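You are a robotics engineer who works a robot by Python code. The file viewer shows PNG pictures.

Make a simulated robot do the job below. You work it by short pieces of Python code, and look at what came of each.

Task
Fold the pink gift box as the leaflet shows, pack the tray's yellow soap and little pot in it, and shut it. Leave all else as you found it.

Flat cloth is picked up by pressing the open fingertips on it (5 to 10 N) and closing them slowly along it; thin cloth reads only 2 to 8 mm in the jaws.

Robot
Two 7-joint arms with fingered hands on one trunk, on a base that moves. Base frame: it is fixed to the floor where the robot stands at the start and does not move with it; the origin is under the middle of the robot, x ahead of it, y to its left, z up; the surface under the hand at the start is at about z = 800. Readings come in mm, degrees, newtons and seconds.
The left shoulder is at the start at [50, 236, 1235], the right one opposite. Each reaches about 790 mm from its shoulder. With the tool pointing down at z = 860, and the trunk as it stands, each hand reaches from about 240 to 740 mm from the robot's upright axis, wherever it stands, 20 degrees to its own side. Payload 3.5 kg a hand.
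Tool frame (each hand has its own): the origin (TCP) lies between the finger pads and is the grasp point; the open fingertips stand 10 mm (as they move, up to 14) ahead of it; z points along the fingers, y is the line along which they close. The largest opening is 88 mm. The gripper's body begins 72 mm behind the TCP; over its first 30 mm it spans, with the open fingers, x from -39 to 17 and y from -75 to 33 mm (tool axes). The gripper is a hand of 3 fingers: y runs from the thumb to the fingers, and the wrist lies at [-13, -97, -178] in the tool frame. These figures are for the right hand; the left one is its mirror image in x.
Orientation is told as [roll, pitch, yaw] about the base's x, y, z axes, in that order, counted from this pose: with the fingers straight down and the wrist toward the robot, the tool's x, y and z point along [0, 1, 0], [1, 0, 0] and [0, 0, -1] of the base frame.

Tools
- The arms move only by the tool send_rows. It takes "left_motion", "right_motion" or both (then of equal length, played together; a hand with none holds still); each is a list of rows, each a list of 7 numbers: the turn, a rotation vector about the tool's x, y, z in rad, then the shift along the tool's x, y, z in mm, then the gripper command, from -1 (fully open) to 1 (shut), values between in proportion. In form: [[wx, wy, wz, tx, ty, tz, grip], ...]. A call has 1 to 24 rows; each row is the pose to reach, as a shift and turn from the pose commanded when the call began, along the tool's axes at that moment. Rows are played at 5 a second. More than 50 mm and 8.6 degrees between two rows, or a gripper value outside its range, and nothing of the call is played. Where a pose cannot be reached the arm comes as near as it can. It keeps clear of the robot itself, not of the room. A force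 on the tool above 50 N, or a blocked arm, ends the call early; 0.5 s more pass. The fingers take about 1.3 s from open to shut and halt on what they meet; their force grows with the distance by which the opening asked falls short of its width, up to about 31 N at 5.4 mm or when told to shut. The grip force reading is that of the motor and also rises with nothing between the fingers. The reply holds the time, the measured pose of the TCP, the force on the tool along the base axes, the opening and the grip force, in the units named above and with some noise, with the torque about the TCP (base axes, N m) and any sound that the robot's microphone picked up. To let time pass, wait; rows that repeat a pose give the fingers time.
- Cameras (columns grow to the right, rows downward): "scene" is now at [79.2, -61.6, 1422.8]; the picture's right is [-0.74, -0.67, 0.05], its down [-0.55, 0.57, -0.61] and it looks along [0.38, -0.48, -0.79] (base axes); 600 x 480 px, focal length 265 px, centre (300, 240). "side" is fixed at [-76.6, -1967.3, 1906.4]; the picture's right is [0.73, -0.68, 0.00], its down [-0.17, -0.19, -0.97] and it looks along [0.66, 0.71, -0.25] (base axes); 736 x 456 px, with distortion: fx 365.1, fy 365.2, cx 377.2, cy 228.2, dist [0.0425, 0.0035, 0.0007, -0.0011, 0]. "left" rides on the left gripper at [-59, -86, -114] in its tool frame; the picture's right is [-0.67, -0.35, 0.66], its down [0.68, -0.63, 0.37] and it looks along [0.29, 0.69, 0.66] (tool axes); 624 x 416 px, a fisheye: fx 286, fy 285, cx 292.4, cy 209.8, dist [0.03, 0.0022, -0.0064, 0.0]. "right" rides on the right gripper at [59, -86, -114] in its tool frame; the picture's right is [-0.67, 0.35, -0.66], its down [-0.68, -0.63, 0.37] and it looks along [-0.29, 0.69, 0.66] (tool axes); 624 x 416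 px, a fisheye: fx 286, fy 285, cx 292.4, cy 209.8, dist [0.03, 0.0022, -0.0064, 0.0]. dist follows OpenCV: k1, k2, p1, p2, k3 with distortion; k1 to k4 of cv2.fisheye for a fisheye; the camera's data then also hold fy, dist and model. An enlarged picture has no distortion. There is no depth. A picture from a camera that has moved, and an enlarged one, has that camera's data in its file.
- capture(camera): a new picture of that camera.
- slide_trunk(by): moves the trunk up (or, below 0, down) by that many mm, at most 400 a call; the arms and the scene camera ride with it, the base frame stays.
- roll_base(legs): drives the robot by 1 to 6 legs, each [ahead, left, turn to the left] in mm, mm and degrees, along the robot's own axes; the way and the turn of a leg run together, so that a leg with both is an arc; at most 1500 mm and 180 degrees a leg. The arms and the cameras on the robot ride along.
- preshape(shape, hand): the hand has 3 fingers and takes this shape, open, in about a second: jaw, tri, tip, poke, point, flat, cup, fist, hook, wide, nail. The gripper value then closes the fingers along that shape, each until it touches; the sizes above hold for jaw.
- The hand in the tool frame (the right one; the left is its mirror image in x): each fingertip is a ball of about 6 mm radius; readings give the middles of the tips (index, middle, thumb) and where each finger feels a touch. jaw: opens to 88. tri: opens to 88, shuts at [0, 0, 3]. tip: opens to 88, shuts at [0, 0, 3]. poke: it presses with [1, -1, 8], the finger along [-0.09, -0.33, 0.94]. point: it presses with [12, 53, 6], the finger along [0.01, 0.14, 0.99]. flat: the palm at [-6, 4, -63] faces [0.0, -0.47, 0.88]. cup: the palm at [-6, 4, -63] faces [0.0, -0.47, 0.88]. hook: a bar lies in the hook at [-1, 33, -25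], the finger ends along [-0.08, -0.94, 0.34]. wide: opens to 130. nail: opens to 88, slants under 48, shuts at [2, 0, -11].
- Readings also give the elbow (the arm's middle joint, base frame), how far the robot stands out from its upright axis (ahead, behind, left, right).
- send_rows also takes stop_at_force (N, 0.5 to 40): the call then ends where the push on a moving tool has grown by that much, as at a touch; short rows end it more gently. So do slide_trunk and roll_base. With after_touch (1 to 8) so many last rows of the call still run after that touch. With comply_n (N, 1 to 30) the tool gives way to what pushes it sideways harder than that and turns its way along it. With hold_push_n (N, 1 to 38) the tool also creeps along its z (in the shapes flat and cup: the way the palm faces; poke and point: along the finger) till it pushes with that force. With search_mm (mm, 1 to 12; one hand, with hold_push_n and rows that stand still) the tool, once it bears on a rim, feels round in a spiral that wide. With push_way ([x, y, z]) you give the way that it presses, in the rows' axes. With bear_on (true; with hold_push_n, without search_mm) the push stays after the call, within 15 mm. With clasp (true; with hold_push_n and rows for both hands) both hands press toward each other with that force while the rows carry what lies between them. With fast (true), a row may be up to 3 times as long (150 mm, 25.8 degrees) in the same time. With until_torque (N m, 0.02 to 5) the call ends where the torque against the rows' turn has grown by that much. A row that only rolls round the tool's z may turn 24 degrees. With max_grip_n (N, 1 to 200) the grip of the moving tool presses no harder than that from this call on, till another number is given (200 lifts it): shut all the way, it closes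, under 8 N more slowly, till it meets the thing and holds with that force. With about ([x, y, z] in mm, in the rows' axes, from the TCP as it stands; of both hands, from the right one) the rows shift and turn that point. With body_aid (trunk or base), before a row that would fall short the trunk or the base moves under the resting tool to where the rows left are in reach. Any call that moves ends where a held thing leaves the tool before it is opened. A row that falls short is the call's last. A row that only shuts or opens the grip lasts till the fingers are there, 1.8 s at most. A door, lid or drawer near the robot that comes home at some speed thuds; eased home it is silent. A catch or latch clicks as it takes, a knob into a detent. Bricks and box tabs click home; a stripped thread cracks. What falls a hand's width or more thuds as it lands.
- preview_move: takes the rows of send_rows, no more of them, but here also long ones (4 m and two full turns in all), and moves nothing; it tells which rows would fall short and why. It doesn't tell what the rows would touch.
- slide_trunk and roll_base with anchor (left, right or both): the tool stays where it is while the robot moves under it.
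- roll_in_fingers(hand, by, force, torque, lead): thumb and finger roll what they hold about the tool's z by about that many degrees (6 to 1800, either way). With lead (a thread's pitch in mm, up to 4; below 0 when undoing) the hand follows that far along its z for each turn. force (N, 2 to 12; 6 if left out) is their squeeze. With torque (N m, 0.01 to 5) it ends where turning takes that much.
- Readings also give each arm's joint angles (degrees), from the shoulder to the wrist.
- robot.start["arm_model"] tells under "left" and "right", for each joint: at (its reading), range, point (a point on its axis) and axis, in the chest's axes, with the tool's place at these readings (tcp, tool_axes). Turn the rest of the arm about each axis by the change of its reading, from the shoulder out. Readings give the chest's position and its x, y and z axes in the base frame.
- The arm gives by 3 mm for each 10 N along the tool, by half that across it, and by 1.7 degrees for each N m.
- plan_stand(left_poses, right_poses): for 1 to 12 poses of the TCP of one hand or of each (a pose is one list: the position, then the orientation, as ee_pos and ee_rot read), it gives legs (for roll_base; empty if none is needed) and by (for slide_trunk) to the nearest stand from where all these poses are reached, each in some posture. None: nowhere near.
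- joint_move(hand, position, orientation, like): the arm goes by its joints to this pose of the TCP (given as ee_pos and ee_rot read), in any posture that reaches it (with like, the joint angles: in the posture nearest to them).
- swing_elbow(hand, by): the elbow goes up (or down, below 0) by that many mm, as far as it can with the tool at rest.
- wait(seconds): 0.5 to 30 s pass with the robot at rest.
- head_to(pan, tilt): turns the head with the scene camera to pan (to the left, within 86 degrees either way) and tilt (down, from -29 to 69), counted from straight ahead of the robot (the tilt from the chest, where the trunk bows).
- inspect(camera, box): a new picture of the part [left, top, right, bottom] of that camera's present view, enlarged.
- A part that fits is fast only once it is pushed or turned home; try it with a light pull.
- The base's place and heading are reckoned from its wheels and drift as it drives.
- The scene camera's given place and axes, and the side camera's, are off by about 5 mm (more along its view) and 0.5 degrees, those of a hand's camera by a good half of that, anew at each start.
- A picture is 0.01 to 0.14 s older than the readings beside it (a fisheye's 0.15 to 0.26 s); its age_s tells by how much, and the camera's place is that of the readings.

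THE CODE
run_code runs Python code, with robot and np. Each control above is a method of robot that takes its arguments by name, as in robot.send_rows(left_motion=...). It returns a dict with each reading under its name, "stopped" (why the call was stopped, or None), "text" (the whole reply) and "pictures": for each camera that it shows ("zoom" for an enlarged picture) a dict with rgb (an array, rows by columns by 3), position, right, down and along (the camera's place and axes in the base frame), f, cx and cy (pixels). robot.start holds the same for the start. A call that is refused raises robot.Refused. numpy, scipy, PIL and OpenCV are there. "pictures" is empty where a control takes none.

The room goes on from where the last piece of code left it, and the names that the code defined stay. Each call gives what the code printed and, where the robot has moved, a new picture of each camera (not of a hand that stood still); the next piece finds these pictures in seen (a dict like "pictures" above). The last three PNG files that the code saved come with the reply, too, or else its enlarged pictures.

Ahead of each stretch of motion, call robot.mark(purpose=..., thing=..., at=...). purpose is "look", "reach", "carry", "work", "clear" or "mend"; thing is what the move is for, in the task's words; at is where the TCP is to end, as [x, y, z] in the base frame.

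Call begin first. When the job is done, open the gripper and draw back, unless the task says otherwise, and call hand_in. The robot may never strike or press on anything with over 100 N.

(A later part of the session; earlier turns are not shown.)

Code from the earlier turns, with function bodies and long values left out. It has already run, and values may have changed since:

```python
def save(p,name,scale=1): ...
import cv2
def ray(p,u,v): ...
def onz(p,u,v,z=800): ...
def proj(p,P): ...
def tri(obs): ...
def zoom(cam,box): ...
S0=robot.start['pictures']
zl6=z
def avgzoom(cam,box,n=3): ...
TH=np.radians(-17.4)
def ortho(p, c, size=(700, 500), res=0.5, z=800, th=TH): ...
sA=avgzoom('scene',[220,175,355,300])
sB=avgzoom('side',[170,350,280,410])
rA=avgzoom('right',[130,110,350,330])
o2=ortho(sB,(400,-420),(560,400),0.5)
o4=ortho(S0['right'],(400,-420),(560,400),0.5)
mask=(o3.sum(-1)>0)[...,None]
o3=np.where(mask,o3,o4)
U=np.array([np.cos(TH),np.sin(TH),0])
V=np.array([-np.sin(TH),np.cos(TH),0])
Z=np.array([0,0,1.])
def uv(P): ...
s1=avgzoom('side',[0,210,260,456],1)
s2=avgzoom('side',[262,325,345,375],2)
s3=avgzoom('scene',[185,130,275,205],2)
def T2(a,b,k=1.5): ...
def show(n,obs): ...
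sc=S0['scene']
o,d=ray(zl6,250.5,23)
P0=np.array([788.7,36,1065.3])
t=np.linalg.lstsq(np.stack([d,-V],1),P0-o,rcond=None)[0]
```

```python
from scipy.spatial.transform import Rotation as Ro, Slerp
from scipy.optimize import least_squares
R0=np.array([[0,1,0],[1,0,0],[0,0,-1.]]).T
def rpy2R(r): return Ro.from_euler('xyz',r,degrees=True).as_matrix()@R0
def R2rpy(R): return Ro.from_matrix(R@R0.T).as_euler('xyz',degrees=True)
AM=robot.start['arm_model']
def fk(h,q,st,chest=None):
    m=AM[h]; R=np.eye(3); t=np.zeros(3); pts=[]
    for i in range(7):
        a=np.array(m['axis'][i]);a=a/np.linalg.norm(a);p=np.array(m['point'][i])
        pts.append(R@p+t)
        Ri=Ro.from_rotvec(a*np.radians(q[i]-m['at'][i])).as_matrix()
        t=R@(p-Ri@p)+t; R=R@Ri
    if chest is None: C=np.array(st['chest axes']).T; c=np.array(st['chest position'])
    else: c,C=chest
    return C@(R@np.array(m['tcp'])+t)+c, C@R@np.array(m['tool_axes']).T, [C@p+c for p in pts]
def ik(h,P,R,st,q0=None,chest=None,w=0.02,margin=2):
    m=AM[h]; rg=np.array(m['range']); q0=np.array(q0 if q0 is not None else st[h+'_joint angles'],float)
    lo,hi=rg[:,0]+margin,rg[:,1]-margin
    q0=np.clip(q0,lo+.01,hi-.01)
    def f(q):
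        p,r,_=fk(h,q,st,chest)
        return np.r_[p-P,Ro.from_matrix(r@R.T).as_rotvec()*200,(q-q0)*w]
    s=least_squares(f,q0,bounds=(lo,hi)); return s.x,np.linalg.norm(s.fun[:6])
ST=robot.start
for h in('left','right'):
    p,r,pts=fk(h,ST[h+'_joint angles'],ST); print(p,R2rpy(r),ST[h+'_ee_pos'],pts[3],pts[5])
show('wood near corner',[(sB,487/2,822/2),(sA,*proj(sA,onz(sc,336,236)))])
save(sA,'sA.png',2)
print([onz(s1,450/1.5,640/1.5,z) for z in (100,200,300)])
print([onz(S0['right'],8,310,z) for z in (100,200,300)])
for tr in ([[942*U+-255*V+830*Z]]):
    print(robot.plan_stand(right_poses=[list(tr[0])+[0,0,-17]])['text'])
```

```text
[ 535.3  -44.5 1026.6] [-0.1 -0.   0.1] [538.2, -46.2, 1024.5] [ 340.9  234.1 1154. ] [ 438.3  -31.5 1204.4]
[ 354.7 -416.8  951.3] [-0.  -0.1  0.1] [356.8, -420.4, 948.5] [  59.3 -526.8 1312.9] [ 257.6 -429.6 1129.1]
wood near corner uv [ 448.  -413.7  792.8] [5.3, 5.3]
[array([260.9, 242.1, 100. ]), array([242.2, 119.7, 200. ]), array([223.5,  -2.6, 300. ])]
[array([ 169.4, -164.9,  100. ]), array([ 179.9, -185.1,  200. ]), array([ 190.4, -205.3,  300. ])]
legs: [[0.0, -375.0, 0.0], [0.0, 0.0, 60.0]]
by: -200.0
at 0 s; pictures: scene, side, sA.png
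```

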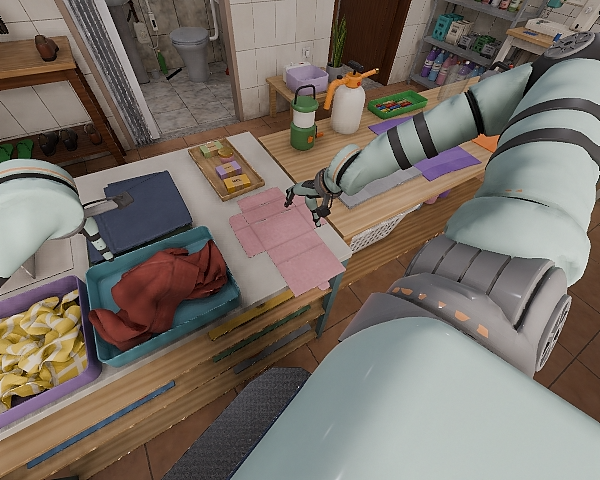

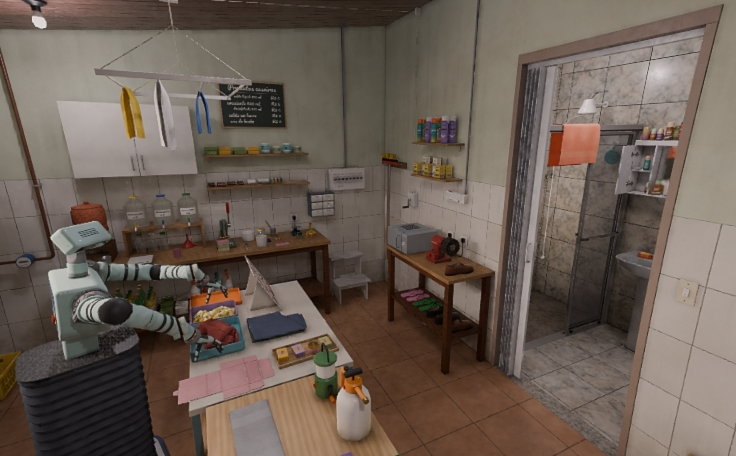

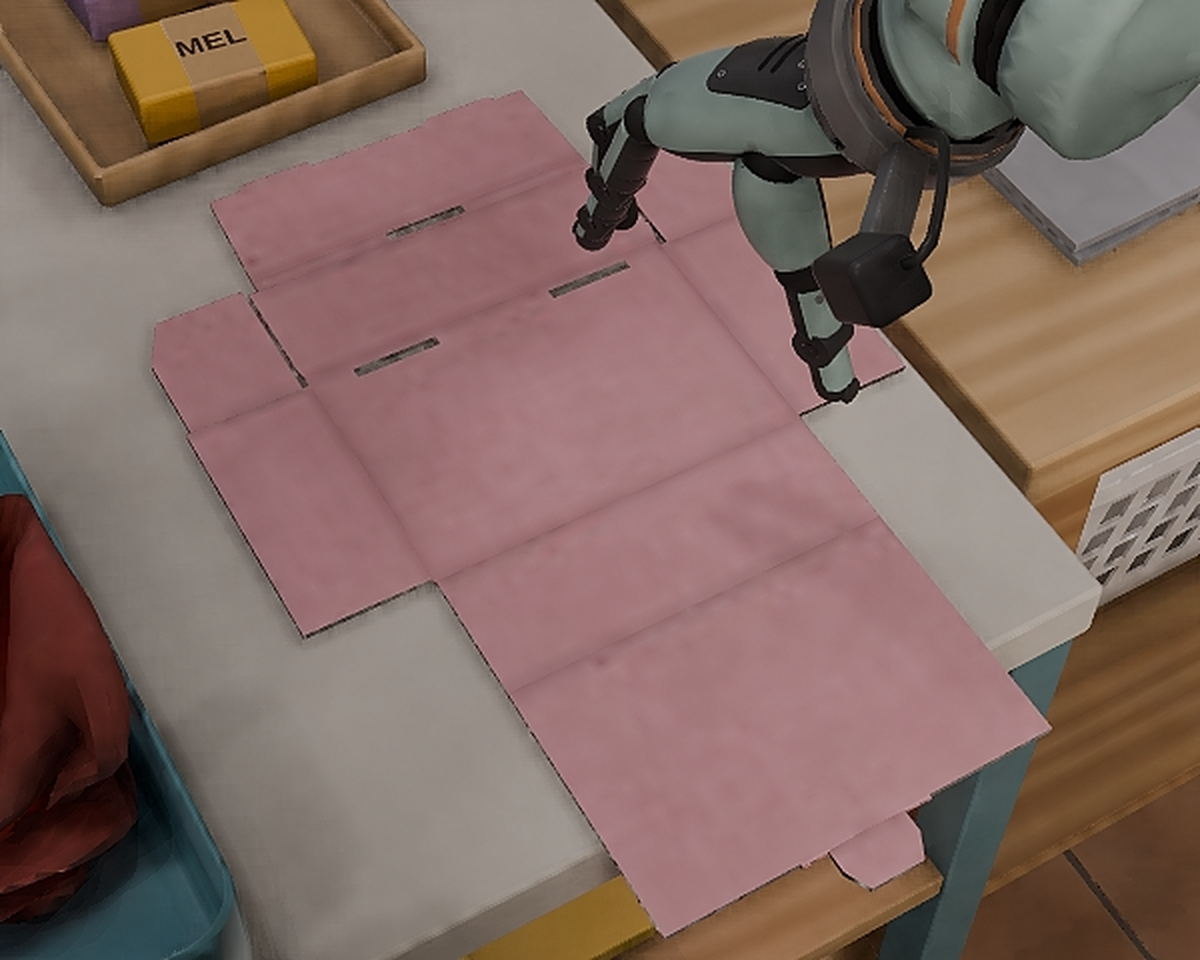

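```python
def W(u,v,z): return u*U+v*V+z*Z
def chest_at(u,v,head,dz=0):
    Rz=Ro.from_euler('z',head-0.2,degrees=True).as_matrix()
    c=np.array(ST['chest position'])-np.array([5.1,0.1,0]); C=np.array(ST['chest axes']).T
    return Rz@c+W(u,v,dz), Rz@C
LP=[W(742+147*b,270+440*a,1065-262*b) for a in(0,.5,1) for b in (0,.5,1)]
n=W(0.866,0,0.5)
camL=dict(p=np.array([-59,-86,-114.]),r=np.array([-0.67,-0.35,0.66]),d=np.array([0.68,-0.63,0.37]),a=np.array([0.29,0.69,0.66]))
def look_cost(q,ch,verbose=False):
    p,R,pts=fk('left',q,ST,ch); c=p+R@camL['p']; res=[];pen=0
    for P in LP:
        d=c-P; L=np.linalg.norm(d); res.append(1716/L*(d@n)/L)
        dt=R.T@(-d/L); pen+=max(0,dt[0]+0.03)*5
        x,y,z=dt@camL['r'],dt@camL['d'],dt@camL['a']; t=np.arctan2(np.hypot(x,y),z); k=t/np.hypot(x,y)
        pen+=max(0,abs(y*k)-0.62)*5+max(0,t-0.95)*5
    pen+=max(0,1150-p[2])/50+max(0,22-q[3])/10
    ang=np.degrees(np.linalg.norm(Ro.from_matrix(R@R0.T).as_rotvec()))
    if verbose: print(' tcp',uv(p),'rpy',R2rpy(R),'cam',uv(c),'res',np.round(min(res),2),np.round(np.mean(res),2),'pen',round(pen,2),'q',q)
    return -np.mean(res)+pen+ang*0.002+np.linalg.norm(p-np.array(ST['left_ee_pos']))*0.0003
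from scipy.optimize import minimize
rg=np.array(AM['left']['range'])
for stand in [(5,1.6,0.2),(60,-100,-17.4),(60,-284,-17.4),(40,-284,-17.4)]:
    ch=chest_at(*stand)
    s=minimize(look_cost,ST['left_joint angles'],args=(ch,),method='Powell',bounds=[(a+5,b-5) for a,b in rg],options=dict(maxfev=1500))
    s=minimize(look_cost,s.x,args=(ch,),method='SLSQP',bounds=[(a+5,b-5) for a,b in rg],options=dict(maxiter=60,eps=0.05))
    print(stand); look_cost(s.x,ch,True)
```

```text
(5, 1.6, 0.2)
 tcp [ 531.9  220.1 1427.7] rpy [ 61.6  -6.  -26.9] cam [ 426.   107.8 1421.2] res -0.65 -0.32 pen 0.0 q [ 118.9   26.4  -59.6   67.3   80.7 -127.4   47.3]
(60, -100, -17.4)
 tcp [ 370.5  251.3 1038.9] rpy [164.   47.5 -32.2] cam [ 231.1  314.3 1017.2] res -3.02 -2.01 pen 3.63 q [ 22.9  90.4 -91.8 139.   69.9 103.6 109.3]
(60, -284, -17.4)
 tcp [ 626.7  287.2 1150. ] rpy [-24.2  -5.5  85.5] cam [ 655.4  193.5 1269.4] res 0.1 0.27 pen 0.0 q [  74.9   75.4  -60.    70.7   82.8 -114.8  156. ]
(40, -284, -17.4)
 tcp [ 622.1  281.9 1150. ] rpy [-26.1  -5.9  87.4] cam [ 650.2  187.2 1268.8] res 0.08 0.22 pen 0.0 q [  75.9   71.8  -60.    66.8   80.1 -115.1  157.8]
at 0 s; pictures: none, as the robot has not moved
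```

```python
def rotm(a,t):
    c,s=np.cos(t),np.sin(t);x,y,z=a;C=1-c
    return np.array([[c+x*x*C,x*y*C-z*s,x*z*C+y*s],[y*x*C+z*s,c+y*y*C,y*z*C-x*s],[z*x*C-y*s,z*y*C+x*s,c+z*z*C]])
_AX={h:[np.array(a)/np.linalg.norm(a) for a in AM[h]['axis']] for h in AM}
_PT={h:[np.array(a) for a in AM[h]['point']] for h in AM}
_TA={h:Ro.from_matrix(np.array(AM[h]['tool_axes']).T).as_matrix() for h in AM}
def fk(h,q,st,chest=None):
    m=AM[h]; R=np.eye(3); t=np.zeros(3); pts=[]
    for i in range(7):
        p=_PT[h][i]; pts.append(R@p+t)
        Ri=rotm(_AX[h][i],np.radians(q[i]-m['at'][i])); t=R@(p-Ri@p)+t; R=R@Ri
    if chest is None: C=np.array(st['chest axes']).T; c=np.array(st['chest position'])
    else: c,C=chest
    return C@(R@np.array(m['tcp'])+t)+c, C@R@_TA[h], [C@p+c for p in pts]
import time
t0=time.time()
for stand in [(5,1.6,0.2),(60,-100,-17.4),(60,-284,-17.4)]:
    ch=chest_at(*stand); best=None
    for P,r in [(W(700,150,1300),[0,0,40]),(W(700,100,1300),[0,-30,30]),(W(650,150,1350),[0,0,0])]:
        q,e=ik('left',P,rpy2R(r),ST,chest=ch)
        s=minimize(look_cost,q,args=(ch,),method='SLSQP',bounds=[(a+5,b-5) for a,b in rg],options=dict(maxiter=60,eps=0.05,ftol=1e-7))
        s=minimize(look_cost,s.x,args=(ch,),method='Nelder-Mead',bounds=[(a+5,b-5) for a,b in rg],options=dict(maxfev=1500,adaptive=True))
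        if best is None or s.fun<best.fun: best=s
    print(stand); look_cost(best.x,ch,True)
print(time.time()-t0)
```

```text
(5, 1.6, 0.2)
 tcp [ 620.5  285.4 1210.5] rpy [-20.2  23.   66.1] cam [ 633.1  254.3 1361.3] res 0.17 0.39 pen 0.0 q [ 112.3   20.3  -90.9   22.   129.4 -101.8  132.2]
(60, -100, -17.4)
 tcp [ 673.8  321.1 1150. ] rpy [ 2.1  4.8 78.7] cam [ 744.5  251.9 1268.7] res 0.41 1.31 pen 0.0 q [  91.5   38.6  -43.    22.    81.  -136.4  137. ]
(60, -284, -17.4)
 tcp [ 667.4  247.5 1150. ] rpy [-7.8 -7.4 87.8] cam [ 735.2  161.3 1258.9] res 0.31 0.95 pen 0.0 q [  88.2   45.5  -51.5   22.    67.4 -120.3  134.5]
18.052238941192627
at 0 s; pictures: none, as the robot has not moved
```

```python
st=dict(ST); GR={'left':-1.0,'right':-1.0}
def upd(r,verbose=True):
    global st
    st.update({k:v for k,v in r.items() if k not in('pictures',)})
    if verbose:
        if r.get('stopped'): print('STOPPED:',r['stopped'])
        for k in r:
            if k not in ST and k!='pictures': print('  *',k,r[k])
    return r
def pose(h): return np.array(st[h+'_ee_pos'],float),rpy2R(st[h+'_ee_rot'])
def rep(*hs):
    for h in hs or('left','right'):
        print(h,'uv',uv(st[h+'_ee_pos']),'rpy',np.array(st[h+'_ee_rot']),'F(uvz)',uv(st[h+'_wrist_force']),'open',st[h+'_opening'],'gf',st[h+'_grip_force'],'q',np.round(st[h+'_joint angles']))
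def torows(h,poses,ref=None):
    P0,Rr=ref or pose(h); rows=[]
    for P,R,g in poses:
        rows.append([float(x) for x in np.r_[Ro.from_matrix(Rr.T@R).as_rotvec(),Rr.T@(P-P0),np.clip(g,-1,1)]])
    return rows
from scipy.interpolate import PchipInterpolator
def spline(h,wps,n=None,mm=40,deg=7,ease=True,start=None):
    # wps: list of (P,R,grip); smooth path from the present pose
    P0,Rr=start or pose(h); pts=[(P0,Rr,GR[h])]+[(np.array(p,float),r,g) for p,r,g in wps]
    d=[0]
    for a,b in zip(pts,pts[1:]):
        d.append(d[-1]+max(np.linalg.norm(b[0]-a[0])/mm,np.degrees(Ro.from_matrix(a[1].T@b[1]).magnitude())/deg,0.05))
    d=np.array(d)
    fp=PchipInterpolator(d,np.array([p[0] for p in pts])); sl=Slerp(d,Ro.from_matrix(np.array([p[1] for p in pts])))
    auto=n is None
    n=n or max(2,int(np.ceil(d[-1]))+(1 if ease else 0))
    while True:
        s=np.arange(1,n+1)/n
        if ease: s=0.75*s+0.25*(0.5-0.5*np.cos(np.pi*s))
        s=np.clip(s*d[-1],0,d[-1])
        out=[(fp(x),sl(x).as_matrix(),float(np.interp(x,d,[p[2] for p in pts]))) for x in s]
        seq=[pts[0]]+out
        ok=all(np.linalg.norm(b[0]-a[0])<48 and np.degrees(Ro.from_matrix(a[1].T@b[1]).magnitude())<8.3 for a,b in zip(seq,seq[1:]))
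        if ok or not auto: return out
        n+=1
def play(left=None,right=None,preview=False,**kw):
    n=max(len(x) for x in(left,right) if x)
    hs={h:(x+[x[-1]]*(n-len(x))) for h,x in(('left',left),('right',right)) if x}
    if preview:
        for i in range(0,n,24):
            if i==0: print(robot.preview_move(**{h+'_motion':torows(h,x[:24]) for h,x in hs.items()})['text'])
            else: print('all:',robot.preview_move(**{h+'_motion':torows(h,[x[int(k)] for k in np.linspace(0,n-1,24)]) for h,x in hs.items()})['text']); break
        return
    k=int(np.ceil(n/24)); m=int(np.ceil(n/k))
    for i in range(0,n,m):
        ref={h:(None if i==0 else x[i-1][:2]) for h,x in hs.items()}
        r=upd(robot.send_rows(**{h+'_motion':torows(h,x[i:i+m],ref[h]) for h,x in hs.items()},**kw))
        for h,x in hs.items(): GR[h]=x[min(i+m,n)-1][2]
        if r['stopped']: break
    return r
def both(lw,rw,**kw):
    n=max(len(spline('left',lw,**kw)),len(spline('right',rw,**kw)))
    return spline('left',lw,n=n,**kw),spline('right',rw,n=n,**kw)
def leg_to(u,v,head):
    x,y,h=st['robot x, y, heading']; d=W(u,v,0)[:2]-np.array([x,y]); t=np.radians(head-h); hr=np.radians(h)
    b=np.array([[np.cos(hr),np.sin(hr)],[-np.sin(hr),np.cos(hr)]])@d
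    if abs(t)>1e-4:
        A=np.array([[np.sin(t),-(1-np.cos(t))],[1-np.cos(t),np.sin(t)]])/t; b=np.linalg.solve(A,b)
    return [float(b[0]),float(b[1]),float(head-h)]
def mark(p,t,at): robot.mark(purpose=p,thing=t,at=[float(x) for x in at])
ch=chest_at(60,-70,-17.4)
for P,r in [(W(660,300,1190),[0,0,70]),(W(655,290,1200),[0,0,65]),(W(665,300,1170),[0,0,72])]:
    q,e=ik('left',P,rpy2R(r),ST,q0=[91.5,38.6,-43,30,81,-136,137],chest=ch); print(e); look_cost(q,ch,True)
lg=leg_to(60,-70,-17.4); print(lg)
```

```text
0.025916745950838066
 tcp [ 660.  300. 1190.] rpy [ 0.  0. 70.] cam [ 715.1  211.4 1304. ] res 0.32 0.91 pen 0.11 q [  92.9   49.   -60.7   52.   114.5 -154.   161.9]
0.02276250262683922
 tcp [ 655.  290. 1200.] rpy [ 0.  0. 65.] cam [ 702.1  197.  1314. ] res 0.29 0.78 pen 0.54 q [  94.    51.6  -62.8   57.9  116.9 -152.6  159.9]
0.026837495727810447
 tcp [ 665.  300. 1170.] rpy [ 0.  0. 72.] cam [ 723.1  213.4 1284. ] res 0.33 0.98 pen 0.02 q [  89.9   46.4  -56.7   49.7  110.  -154.1  162.6]
[43.72871127593785, -79.5289498419329, -17.599999999999998]
at 0 s; pictures: none, as the robot has not moved
```

```python
Pl=W(680,295,1195)
mark('look','leaflet',Pl)
upd(robot.roll_base(legs=[lg])); print(st['robot x, y, heading'],st['stands out']); rep()
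pl=spline('left',[(W(600,130,1140),rpy2R([0,0,30]),-1),(Pl,rpy2R([0,0,72]),-1)])
play(left=pl,preview=True)
```

```text
[27.2, -83.0, -17.2] [602.0, 239.0, 310.0, 603.0]
left uv [ 592.8 -118.9 1024.2] rpy [  0.2   0.1 -17.5] F(uvz) [-0.4 -0.2 -0.2] open 87.7 gf 0.0 q [  76.   18.  -58.   85.   72. -111.  107.]
right uv [ 411.6 -493.6  946.9] rpy [  0.2   0.2 -17.3] F(uvz) [0.6 0.6 0.6] open 87.7 gf 0.0 q [-26. 110.  -5. 126.  47. -31.  81.]
every row is in reach
left fingertips at the last pose, as now bent (base frame): [[755.0, 125.0, 1193.0], [742.0, 130.0, 1192.0], [720.0, 32.0, 1195.0]]
at 2 s; pictures: scene, right, left, side
```

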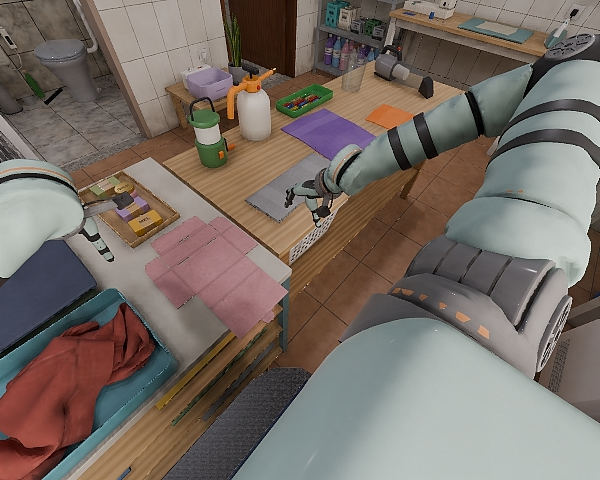

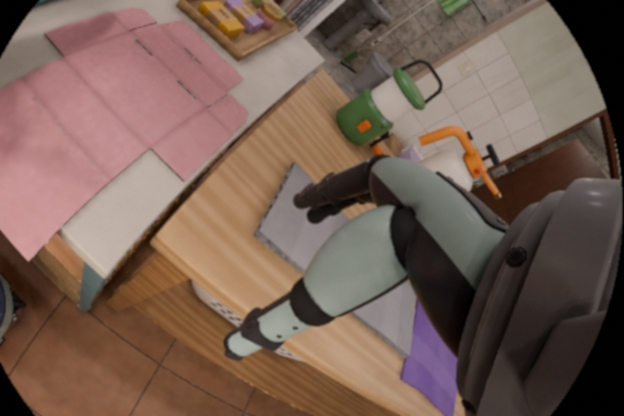

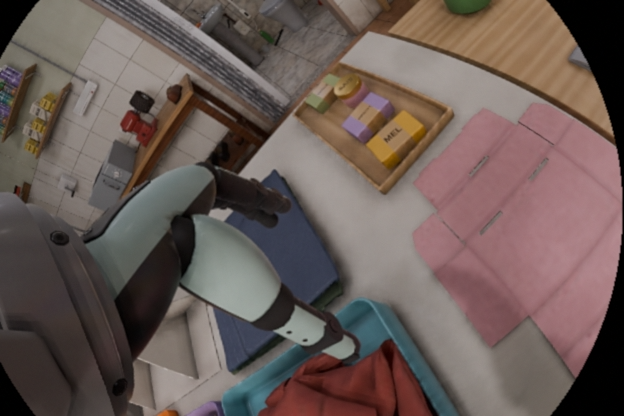

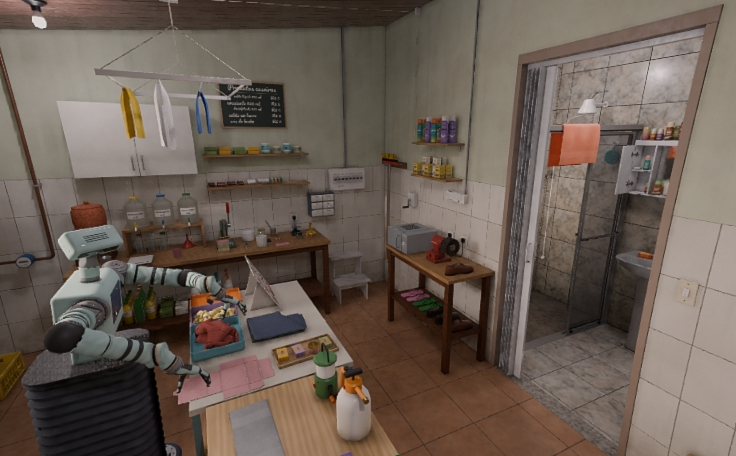

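```python
L1=avgzoom('left',[400,90,624,380],2); Rr1=avgzoom('right',[0,0,270,270],2); Lt1=avgzoom('left',[290,50,460,200],2)
Sc1=avgzoom('scene',[135,205,300,345],2)
keep1=dict(seen)
r=play(left=pl); rep('left')
```

```text
* left joints allow a turn about the tool's z of [140.0, 0.0]
left uv [ 677.9  295.9 1196.1] rpy [ 0.1  0.3 72.4] F(uvz) [ 0.4 -0.2  0. ] open 87.8 gf 0.0 q [ 102.   44.  -80.   38.  115. -137.  147.]
at 5 s; pictures: scene, left, side, 040_zoom.png, 041_zoom.png, 042_zoom.png
```

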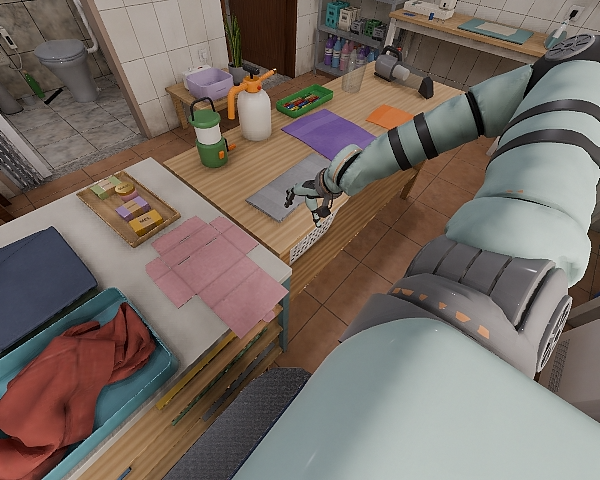

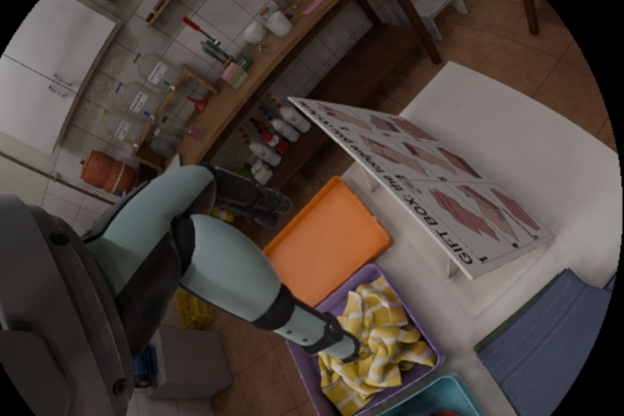

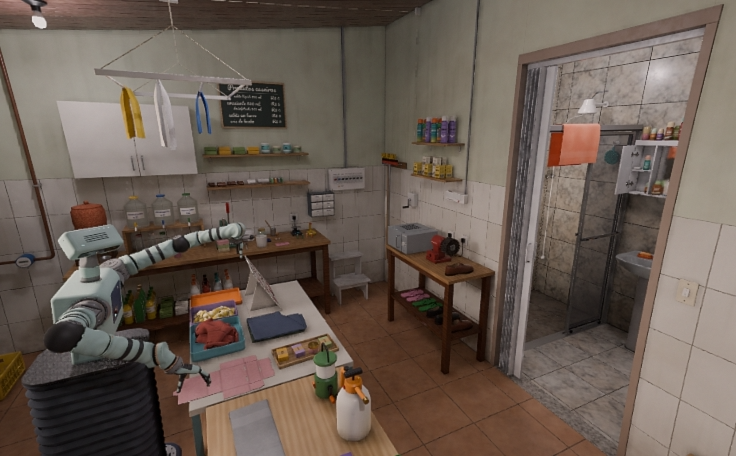

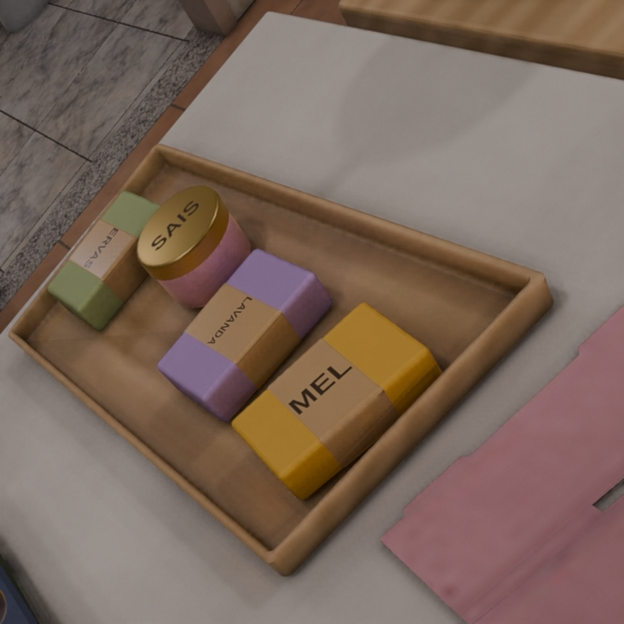

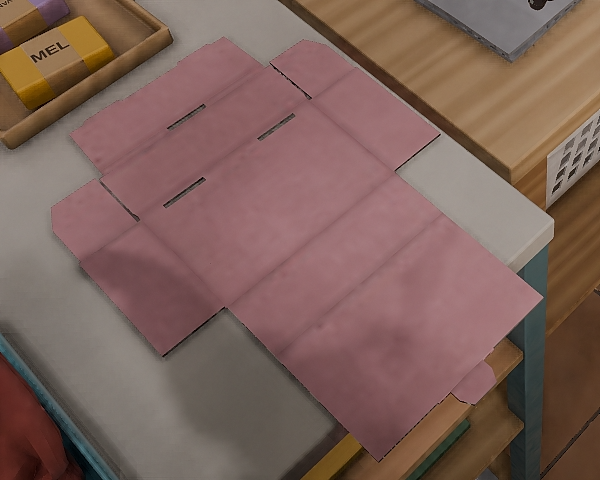

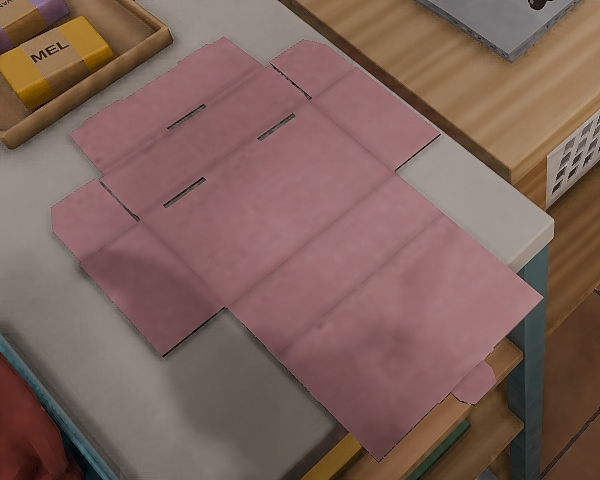

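```python
pL=seen['left']
tiles=[avgzoom('left',b,2) for b in ([280,70,385,175],[340,80,445,185],[380,120,485,225],[400,180,505,285],[460,170,565,275],[420,130,525,235],[350,130,455,235])]
cs=[(474,280),(288,97),(411,120),(555,237)]
def camdir(p,u,v):
    o,d=ray(p,u,v); return d
ref=dict(position=pL['position'],along=camdir(pL,420,180)); 
ref['right']=np.cross(pL['down'],ref['along']); ref['right']/=np.linalg.norm(ref['right']); ref['down']=np.cross(ref['along'],ref['right']); ref.update(f=500,cx=0,cy=0)
src=np.float32([proj(ref,pL['position']+100*camdir(pL,*c)) for c in cs])
Wd,Hd=1760,1240
M=cv2.getPerspectiveTransform(np.float32([[0,0],[Wd,0],[Wd,Hd],[0,Hd]]),src)
J,I=np.meshgrid(np.arange(Wd),np.arange(Hd)); h=np.stack([J,I,np.ones_like(J)],-1)@M.T; xy=h[...,:2]/h[...,2:]/500
P=pL['position']+100*(xy[...,:1]*ref['right']+xy[...,1:]*ref['down']+ref['along'])
acc=np.zeros((Hd,Wd,3));wt=np.zeros((Hd,Wd,1))
for t in tiles:
    q=proj(t,P).astype(np.float32); hh,ww=t['rgb'].shape[:2]
    w=np.clip(np.minimum(np.minimum(q[...,0],ww-1-q[...,0]),np.minimum(q[...,1],hh-1-q[...,1])),0,50)[...,None]
    acc+=w*cv2.remap(t['rgb'],q[...,0],q[...,1],cv2.INTER_CUBIC); wt+=w
leaf=np.clip(acc/np.maximum(wt,1e-6)*1.6,0,255).astype(np.uint8); save(leaf,'leaf2.png')
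```

```text
at 5 s; pictures: leaf2.png
```

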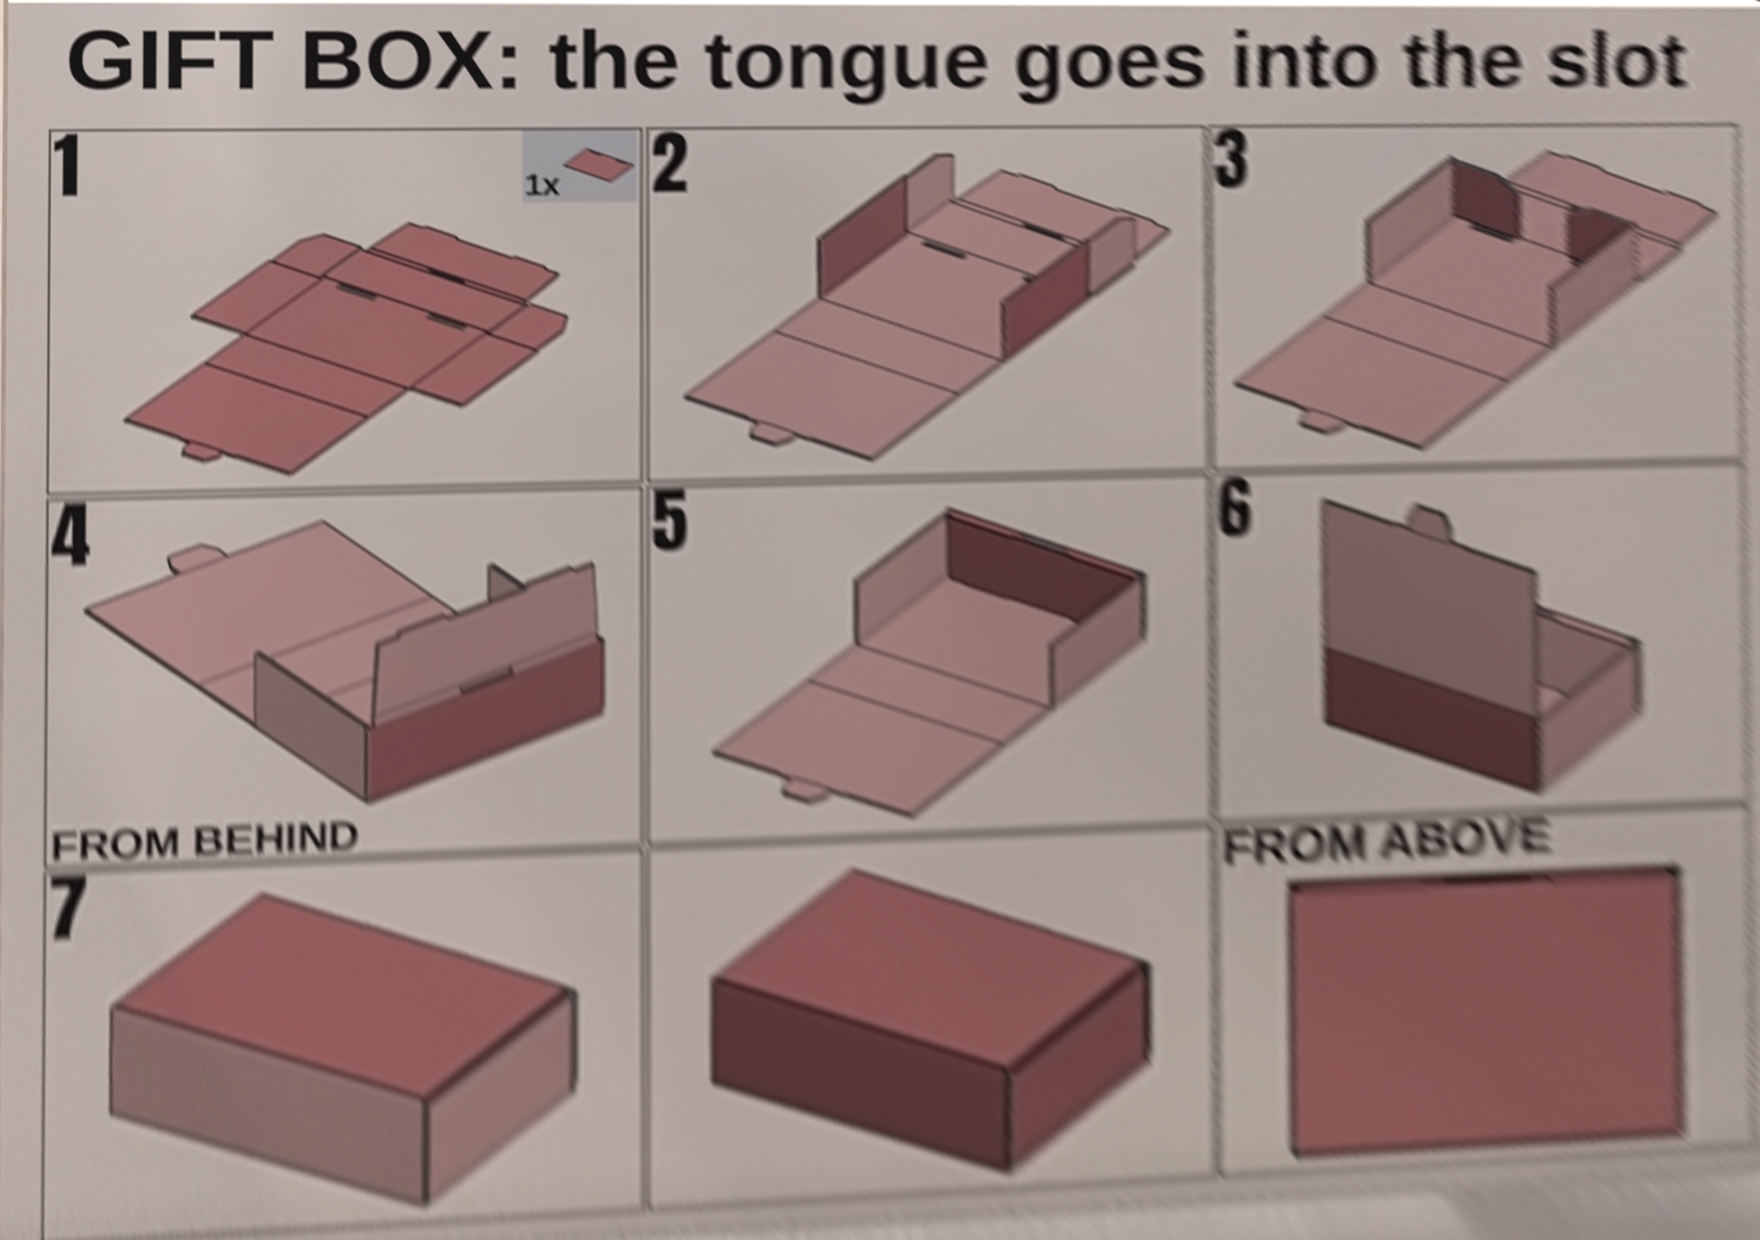

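```python
def Rt(yaw=0,pitch=0,roll=0):
    # yaw from the table's ahead; pitch>0 leans the fingers toward tool +y (hand tips forward), roll about tool y
    return Ro.from_euler('z',np.degrees(TH)+yaw,degrees=True).as_matrix()@R0@Ro.from_euler('x',-pitch,degrees=True).as_matrix()@Ro.from_euler('y',roll,degrees=True).as_matrix()
print(uv(Rt(0,30)[:,2]),uv(Rt(0,0,30)[:,2]))
QL=np.array(ST['left_joint angles']); QR=np.array(ST['right_joint angles'])
print(np.array(AM['left']['axis']).round(2))
for dz in (0,-100,-160,-220):
    ch=chest_at(50,-290,-17.4,dz); print('dz',dz)
    for nme,h,P,R in [('hold','left',W(540,-250,810),Rt(-50)),('scoopR','right',W(562,-400,810),Rt(90,20)),('scoopL','left',W(562,-170,810),Rt(-90,20)),('front','right',W(700,-300,810),Rt(0,-10)),('front2','right',W(680,-380,810),Rt(60,20)),('soap','right',W(790,-232,825),Rt(0,15)),('soapL','left',W(790,-232,825),Rt(0,15)),('pot','right',W(942,-255,835),Rt(20,35)),('lid','right',W(340,-320,800),Rt(60,40))]:
        q,e=ik(h,P,R,ST,chest=ch); print('  ',nme,round(e,1),q.round(0),uv(fk(h,q,ST,ch)[2][3]).round(0))
```

```text
[ 0.5  0.  -0.9] [-0.   0.5 -0.9]
[[ 0.  -1.  -0.3]
 [ 0.2 -0.3  0.9]
 [-1.  -0.1  0.2]
 [-0.2 -0.3 -0.9]
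 [-0.2  0.9 -0.2]
 [-0.9  0.3 -0.2]
 [-0.7  0.   0.8]]
dz 0
   hold 0.0 [ 52.  34. -68.  83.  63. -47.  25.] [ 323.   55. 1066.]
   scoopR 0.1 [ 42.  15.  -9.  45. 107. -96. -65.] [ 297. -574. 1013.]
   scoopL 0.0 [ 41.  15.  -5.  46. 106. -99. -64.] [ 295.   -6. 1010.]
   front 30.5 [ 74.  -3. -65.  11.  65. -48.  51.] [ 353. -425. 1117.]
   front2 5.9 [ 61.   7.  15.  11.  80. -60. -79.] [ 356. -522. 1085.]
   soap 81.1 [ 74.  -6. -80.  11.  28. -28.  87.] [ 341. -407. 1109.]
   soapL 43.7 [ 72.   2. -90.  11.  43. -22.  77.] [ 357. -130. 1104.]
   pot 184.6 [ 74.   1. -82.  11. -46. -11. 142.] [ 358. -446. 1113.]
   lid 0.0 [  6.  41. -57. 107.  -7.   5.  28.] [ 105. -709.  980.]
dz -100
   hold 0.0 [ 53.  36. -54.  96.  72. -68.  31.] [325.  69. 979.]
   scoopR 0.1 [ 42.  25. -17.  67. 117. -96. -45.] [ 296. -620.  928.]
   scoopL 0.0 [  40.   16.    0.   67.  110. -113.  -39.] [290.   3. 908.]
   front 5.8 [ 81.  -3. -31.  11.  46. -66.  48.] [ 368. -418. 1068.]
   front2 0.1 [ 52.  18. -16.  50.  94. -66. -42.] [ 333. -574.  956.]
   soap 48.5 [ 83.  -6. -75.  11.  43. -35.  74.] [ 355. -398. 1052.]
   soapL 10.5 [ 81.   4. -81.  11.  60. -32.  58.] [ 374. -137. 1052.]
   pot 149.2 [ 80.   3. -80.  11. -29.  -8. 124.] [ 370. -442. 1045.]
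   lid 0.0 [ 10.  50. -56. 128.   5. -13.  34.] [ 127. -743.  913.]
dz -160
   hold 0.0 [ 54.  36. -46. 100.  78. -81.  35.] [332.  67. 929.]
   scoopR 0.0 [ 73.  53. -81.  76. -45.  57.  79.] [ 342. -694. 1035.]
   scoopL 0.0 [  43.   16.    3.   75.  114. -120.  -26.] [301.   3. 858.]
   front 262.3 [-64. 145.  61. 111.  68. -27.  96.] [ 254. -718. 1201.]
   front2 0.1 [ 54.  23. -20.  59.  96. -69. -30.] [ 340. -596.  913.]
   soap 35.8 [ 88.  -5. -71.  11.  50. -41.  68.] [ 361. -394. 1022.]
   soapL 0.1 [ 84.   9. -68.  21.  56. -44.  59.] [ 387. -116. 1020.]
   pot 133.1 [ 84.   4. -79.  11.  -6.  -6. 101.] [ 376. -440. 1007.]
   lid 0.0 [ 14.  53. -52. 138.  15. -24.  36.] [ 144. -754.  870.]
dz -220
   hold 0.0 [ 58.  35. -39. 103.  86. -93.  40.] [344.  58. 883.]
   scoopR 100.6 [-64. 145.  52. 103.   7.  33.  60.] [ 254. -720. 1138.]
   scoopL 0.0 [  47.   17.    5.   79.  120. -127.  -14.] [318.   4. 817.]
   front 239.5 [-64. 145.  66. 109.  76. -30.  91.] [ 254. -716. 1143.]
   front2 0.1 [ 58.  27. -22.  64.  98. -73. -21.] [ 351. -609.  878.]
   soap 317.4 [-64. 145.  67. 109.  40. -27. 114.] [ 254. -716. 1143.]
   soapL 0.1 [ 87.  15. -63.  32.  57. -55.  62.] [395. -89. 984.]
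   pot 121.3 [ 88.   5. -81.  11.  25.  -6.  73.] [ 380. -439.  971.]
   lid 11.6 [ -13.  -21.   -5.  142.   84. -109.  -19.] [  28. -420.  725.]
at 5 s; pictures: none, as the robot has not moved
```

```python
a=avgzoom('side',[120,385,240,456],1); save(np.clip(a['rgb']*1.8,0,255).astype(np.uint8),'a.png',1.3)
b=avgzoom('right',[0,190,200,400],1); save(b,'b.png',1.3)
c=avgzoom('scene',[130,270,330,460],1); save(np.clip(c['rgb']*1.3,0,255).astype(np.uint8),'c.png',1.5)
```

```text
at 5 s; pictures: a.png, b.png, c.png
```

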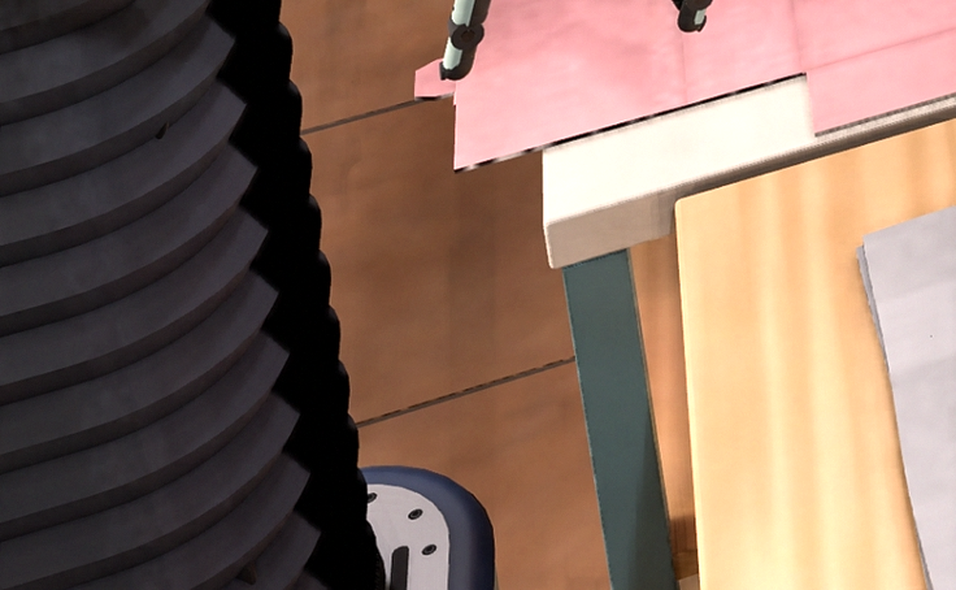

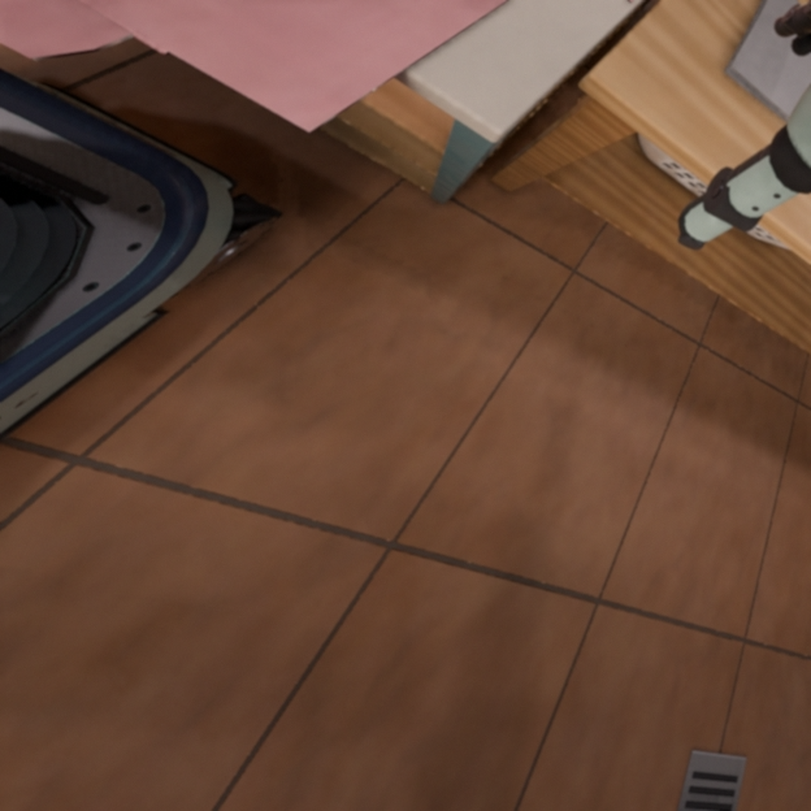

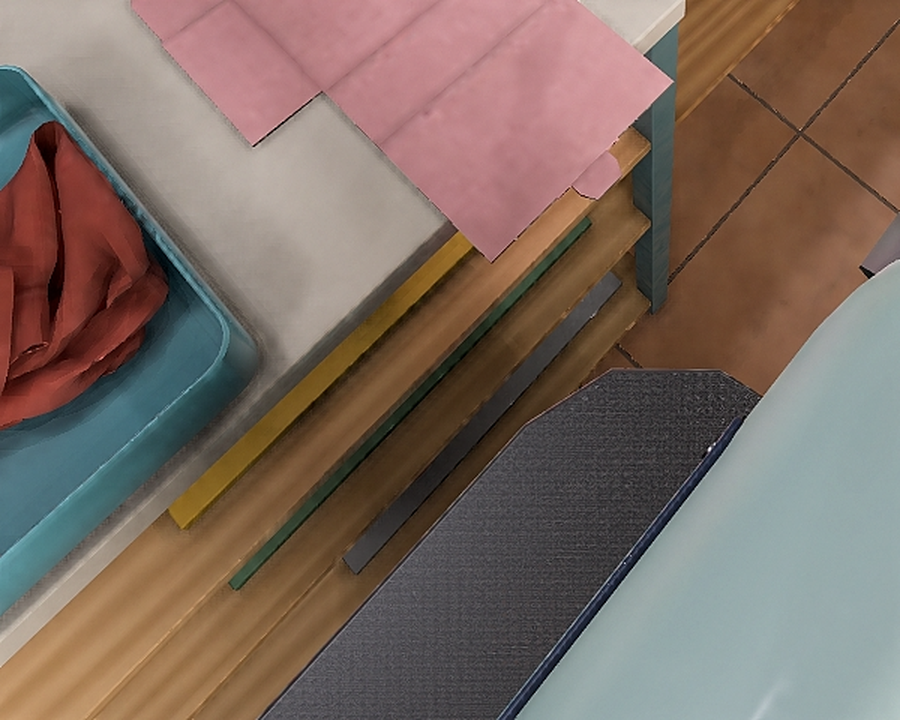

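```python
k=1.3
print('axis',uv(st['robot x, y, heading'][:2]+[0]))
for z in (0,100,200,300):
    print(z,[uv(onz(b,x/k,y/k,z)) for x,y in [(50,85),(232,185),(283,213),(5,430)]], uv(onz(a,494/k,560/k,z)))
print('leg foot',uv(onz(b,440/k,203/k,0)),uv(onz(c,656/1.5,314/1.5,0)))
print('shelf corner',uv(onz(c,652/1.5,305/1.5,100)),uv(onz(c,652/1.5,222/1.5,330)),uv(onz(c,652/1.5,148/1.5,530)))
for n,P,r in [('pot',W(942,-255,835),R2rpy(Rt(10,45))),('pot',W(942,-255,835),R2rpy(Rt(20,30))),('soap',W(790,-232,825),R2rpy(Rt(0,15)))]:
    for h in('left','right'):
        print(n,h,robot.plan_stand(**{h+'_poses':[[float(x) for x in np.r_[P,r]]]})['text'].replace('\n',' '))
```

```text
axis [ 50.7 -71.    0. ]
0 [array([276.2,  78.8,   0. ]), array([ 271.1, -169.5,    0. ]), array([ 269.5, -250.8,    0. ]), array([   4.2, -258.7,    0. ])] [254.7 289.    0. ]
100 [array([280.8,  30.7, 100. ]), array([ 276.2, -194.2,  100. ]), array([ 274.7, -267.9,  100. ]), array([  34.4, -275. ,  100. ])] [268.4 174.2 100. ]
200 [array([285.4, -17.4, 200. ]), array([ 281.3, -219. ,  200. ]), array([ 279.9, -285. ,  200. ]), array([  64.6, -291.4,  200. ])] [282.   59.4 200. ]
300 [array([290. , -65.5, 300. ]), array([ 286.3, -243.7,  300. ]), array([ 285.2, -302.1,  300. ]), array([  94.8, -307.7,  300. ])] [295.7 -55.5 300. ]
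leg foot [ 384.2 -416.     0. ] [ 382.9 -399.3    0. ]
shelf corner [ 376.5 -384.9  100. ] [ 394.2 -403.2  330. ] [ 394.6 -403.5  530. ]
pot left legs: [[0.0, -75.0, 0.0], [0.0, 0.0, -60.0]] by: -200.0
pot right legs: [[0.0, -75.0, 0.0], [0.0, 0.0, 60.0]] by: -200.0
pot left legs: [[0.0, -150.0, 0.0], [0.0, 0.0, -60.0]] by: -200.0
pot right legs: [[0.0, -150.0, 0.0], [0.0, 0.0, 60.0]] by: -200.0
soap left legs: [[75.0, -150.0, 0.0]] by: -200.0
soap right legs: [[75.0, 0.0, 0.0]] by: -200.0
at 5 s; pictures: scene, side
```

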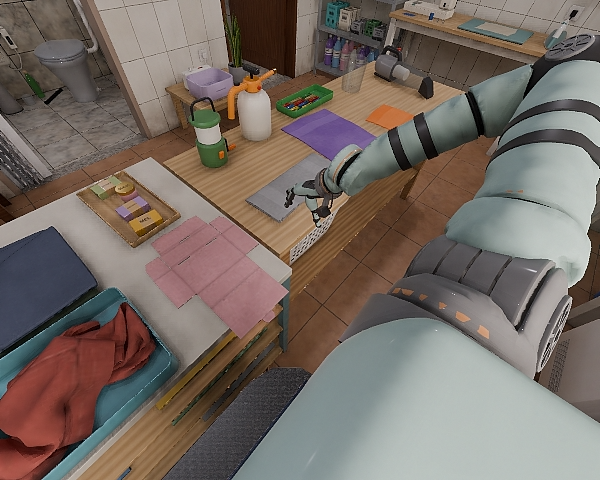

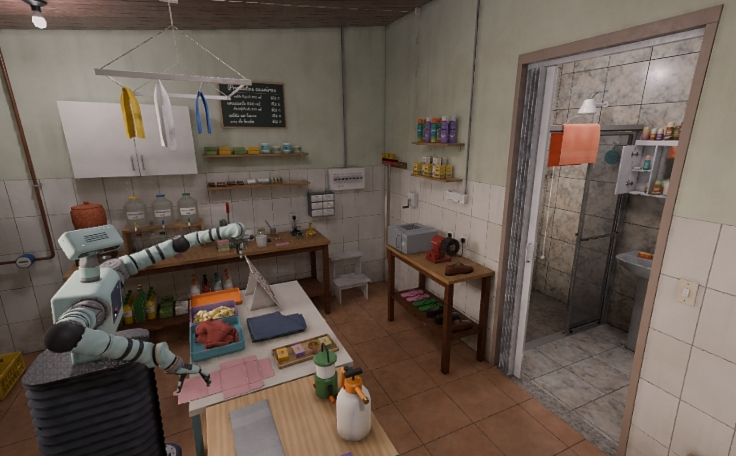

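```python
mark('reach','pink gift box',W(550,-235,860))
upd(robot.roll_base(legs=[leg_to(110,-285,-17.4)])); print(uv(st['robot x, y, heading'][:2]+[0]),st['robot x, y, heading'])
upd(robot.head_to(pan=0,tilt=48)); rep()
```

```text
[ 114.2 -292.2    0. ] [21.6, -313.0, -18.1]
left uv [ 742.5   71.9 1193.5] rpy [ 0.1  0.1 71.6] F(uvz) [ 0.3  0.3 -0.4] open 87.8 gf 0.0 q [ 102.   44.  -80.   38.  115. -137.  147.]
right uv [ 466.4 -713.8  946.5] rpy [  0.2   0.2 -17.9] F(uvz) [ 0.5  0.1 -0.6] open 87.7 gf 0.2 q [-26. 110.  -5. 126.  47. -30.  80.]
at 9 s; pictures: scene, right, left, side
```

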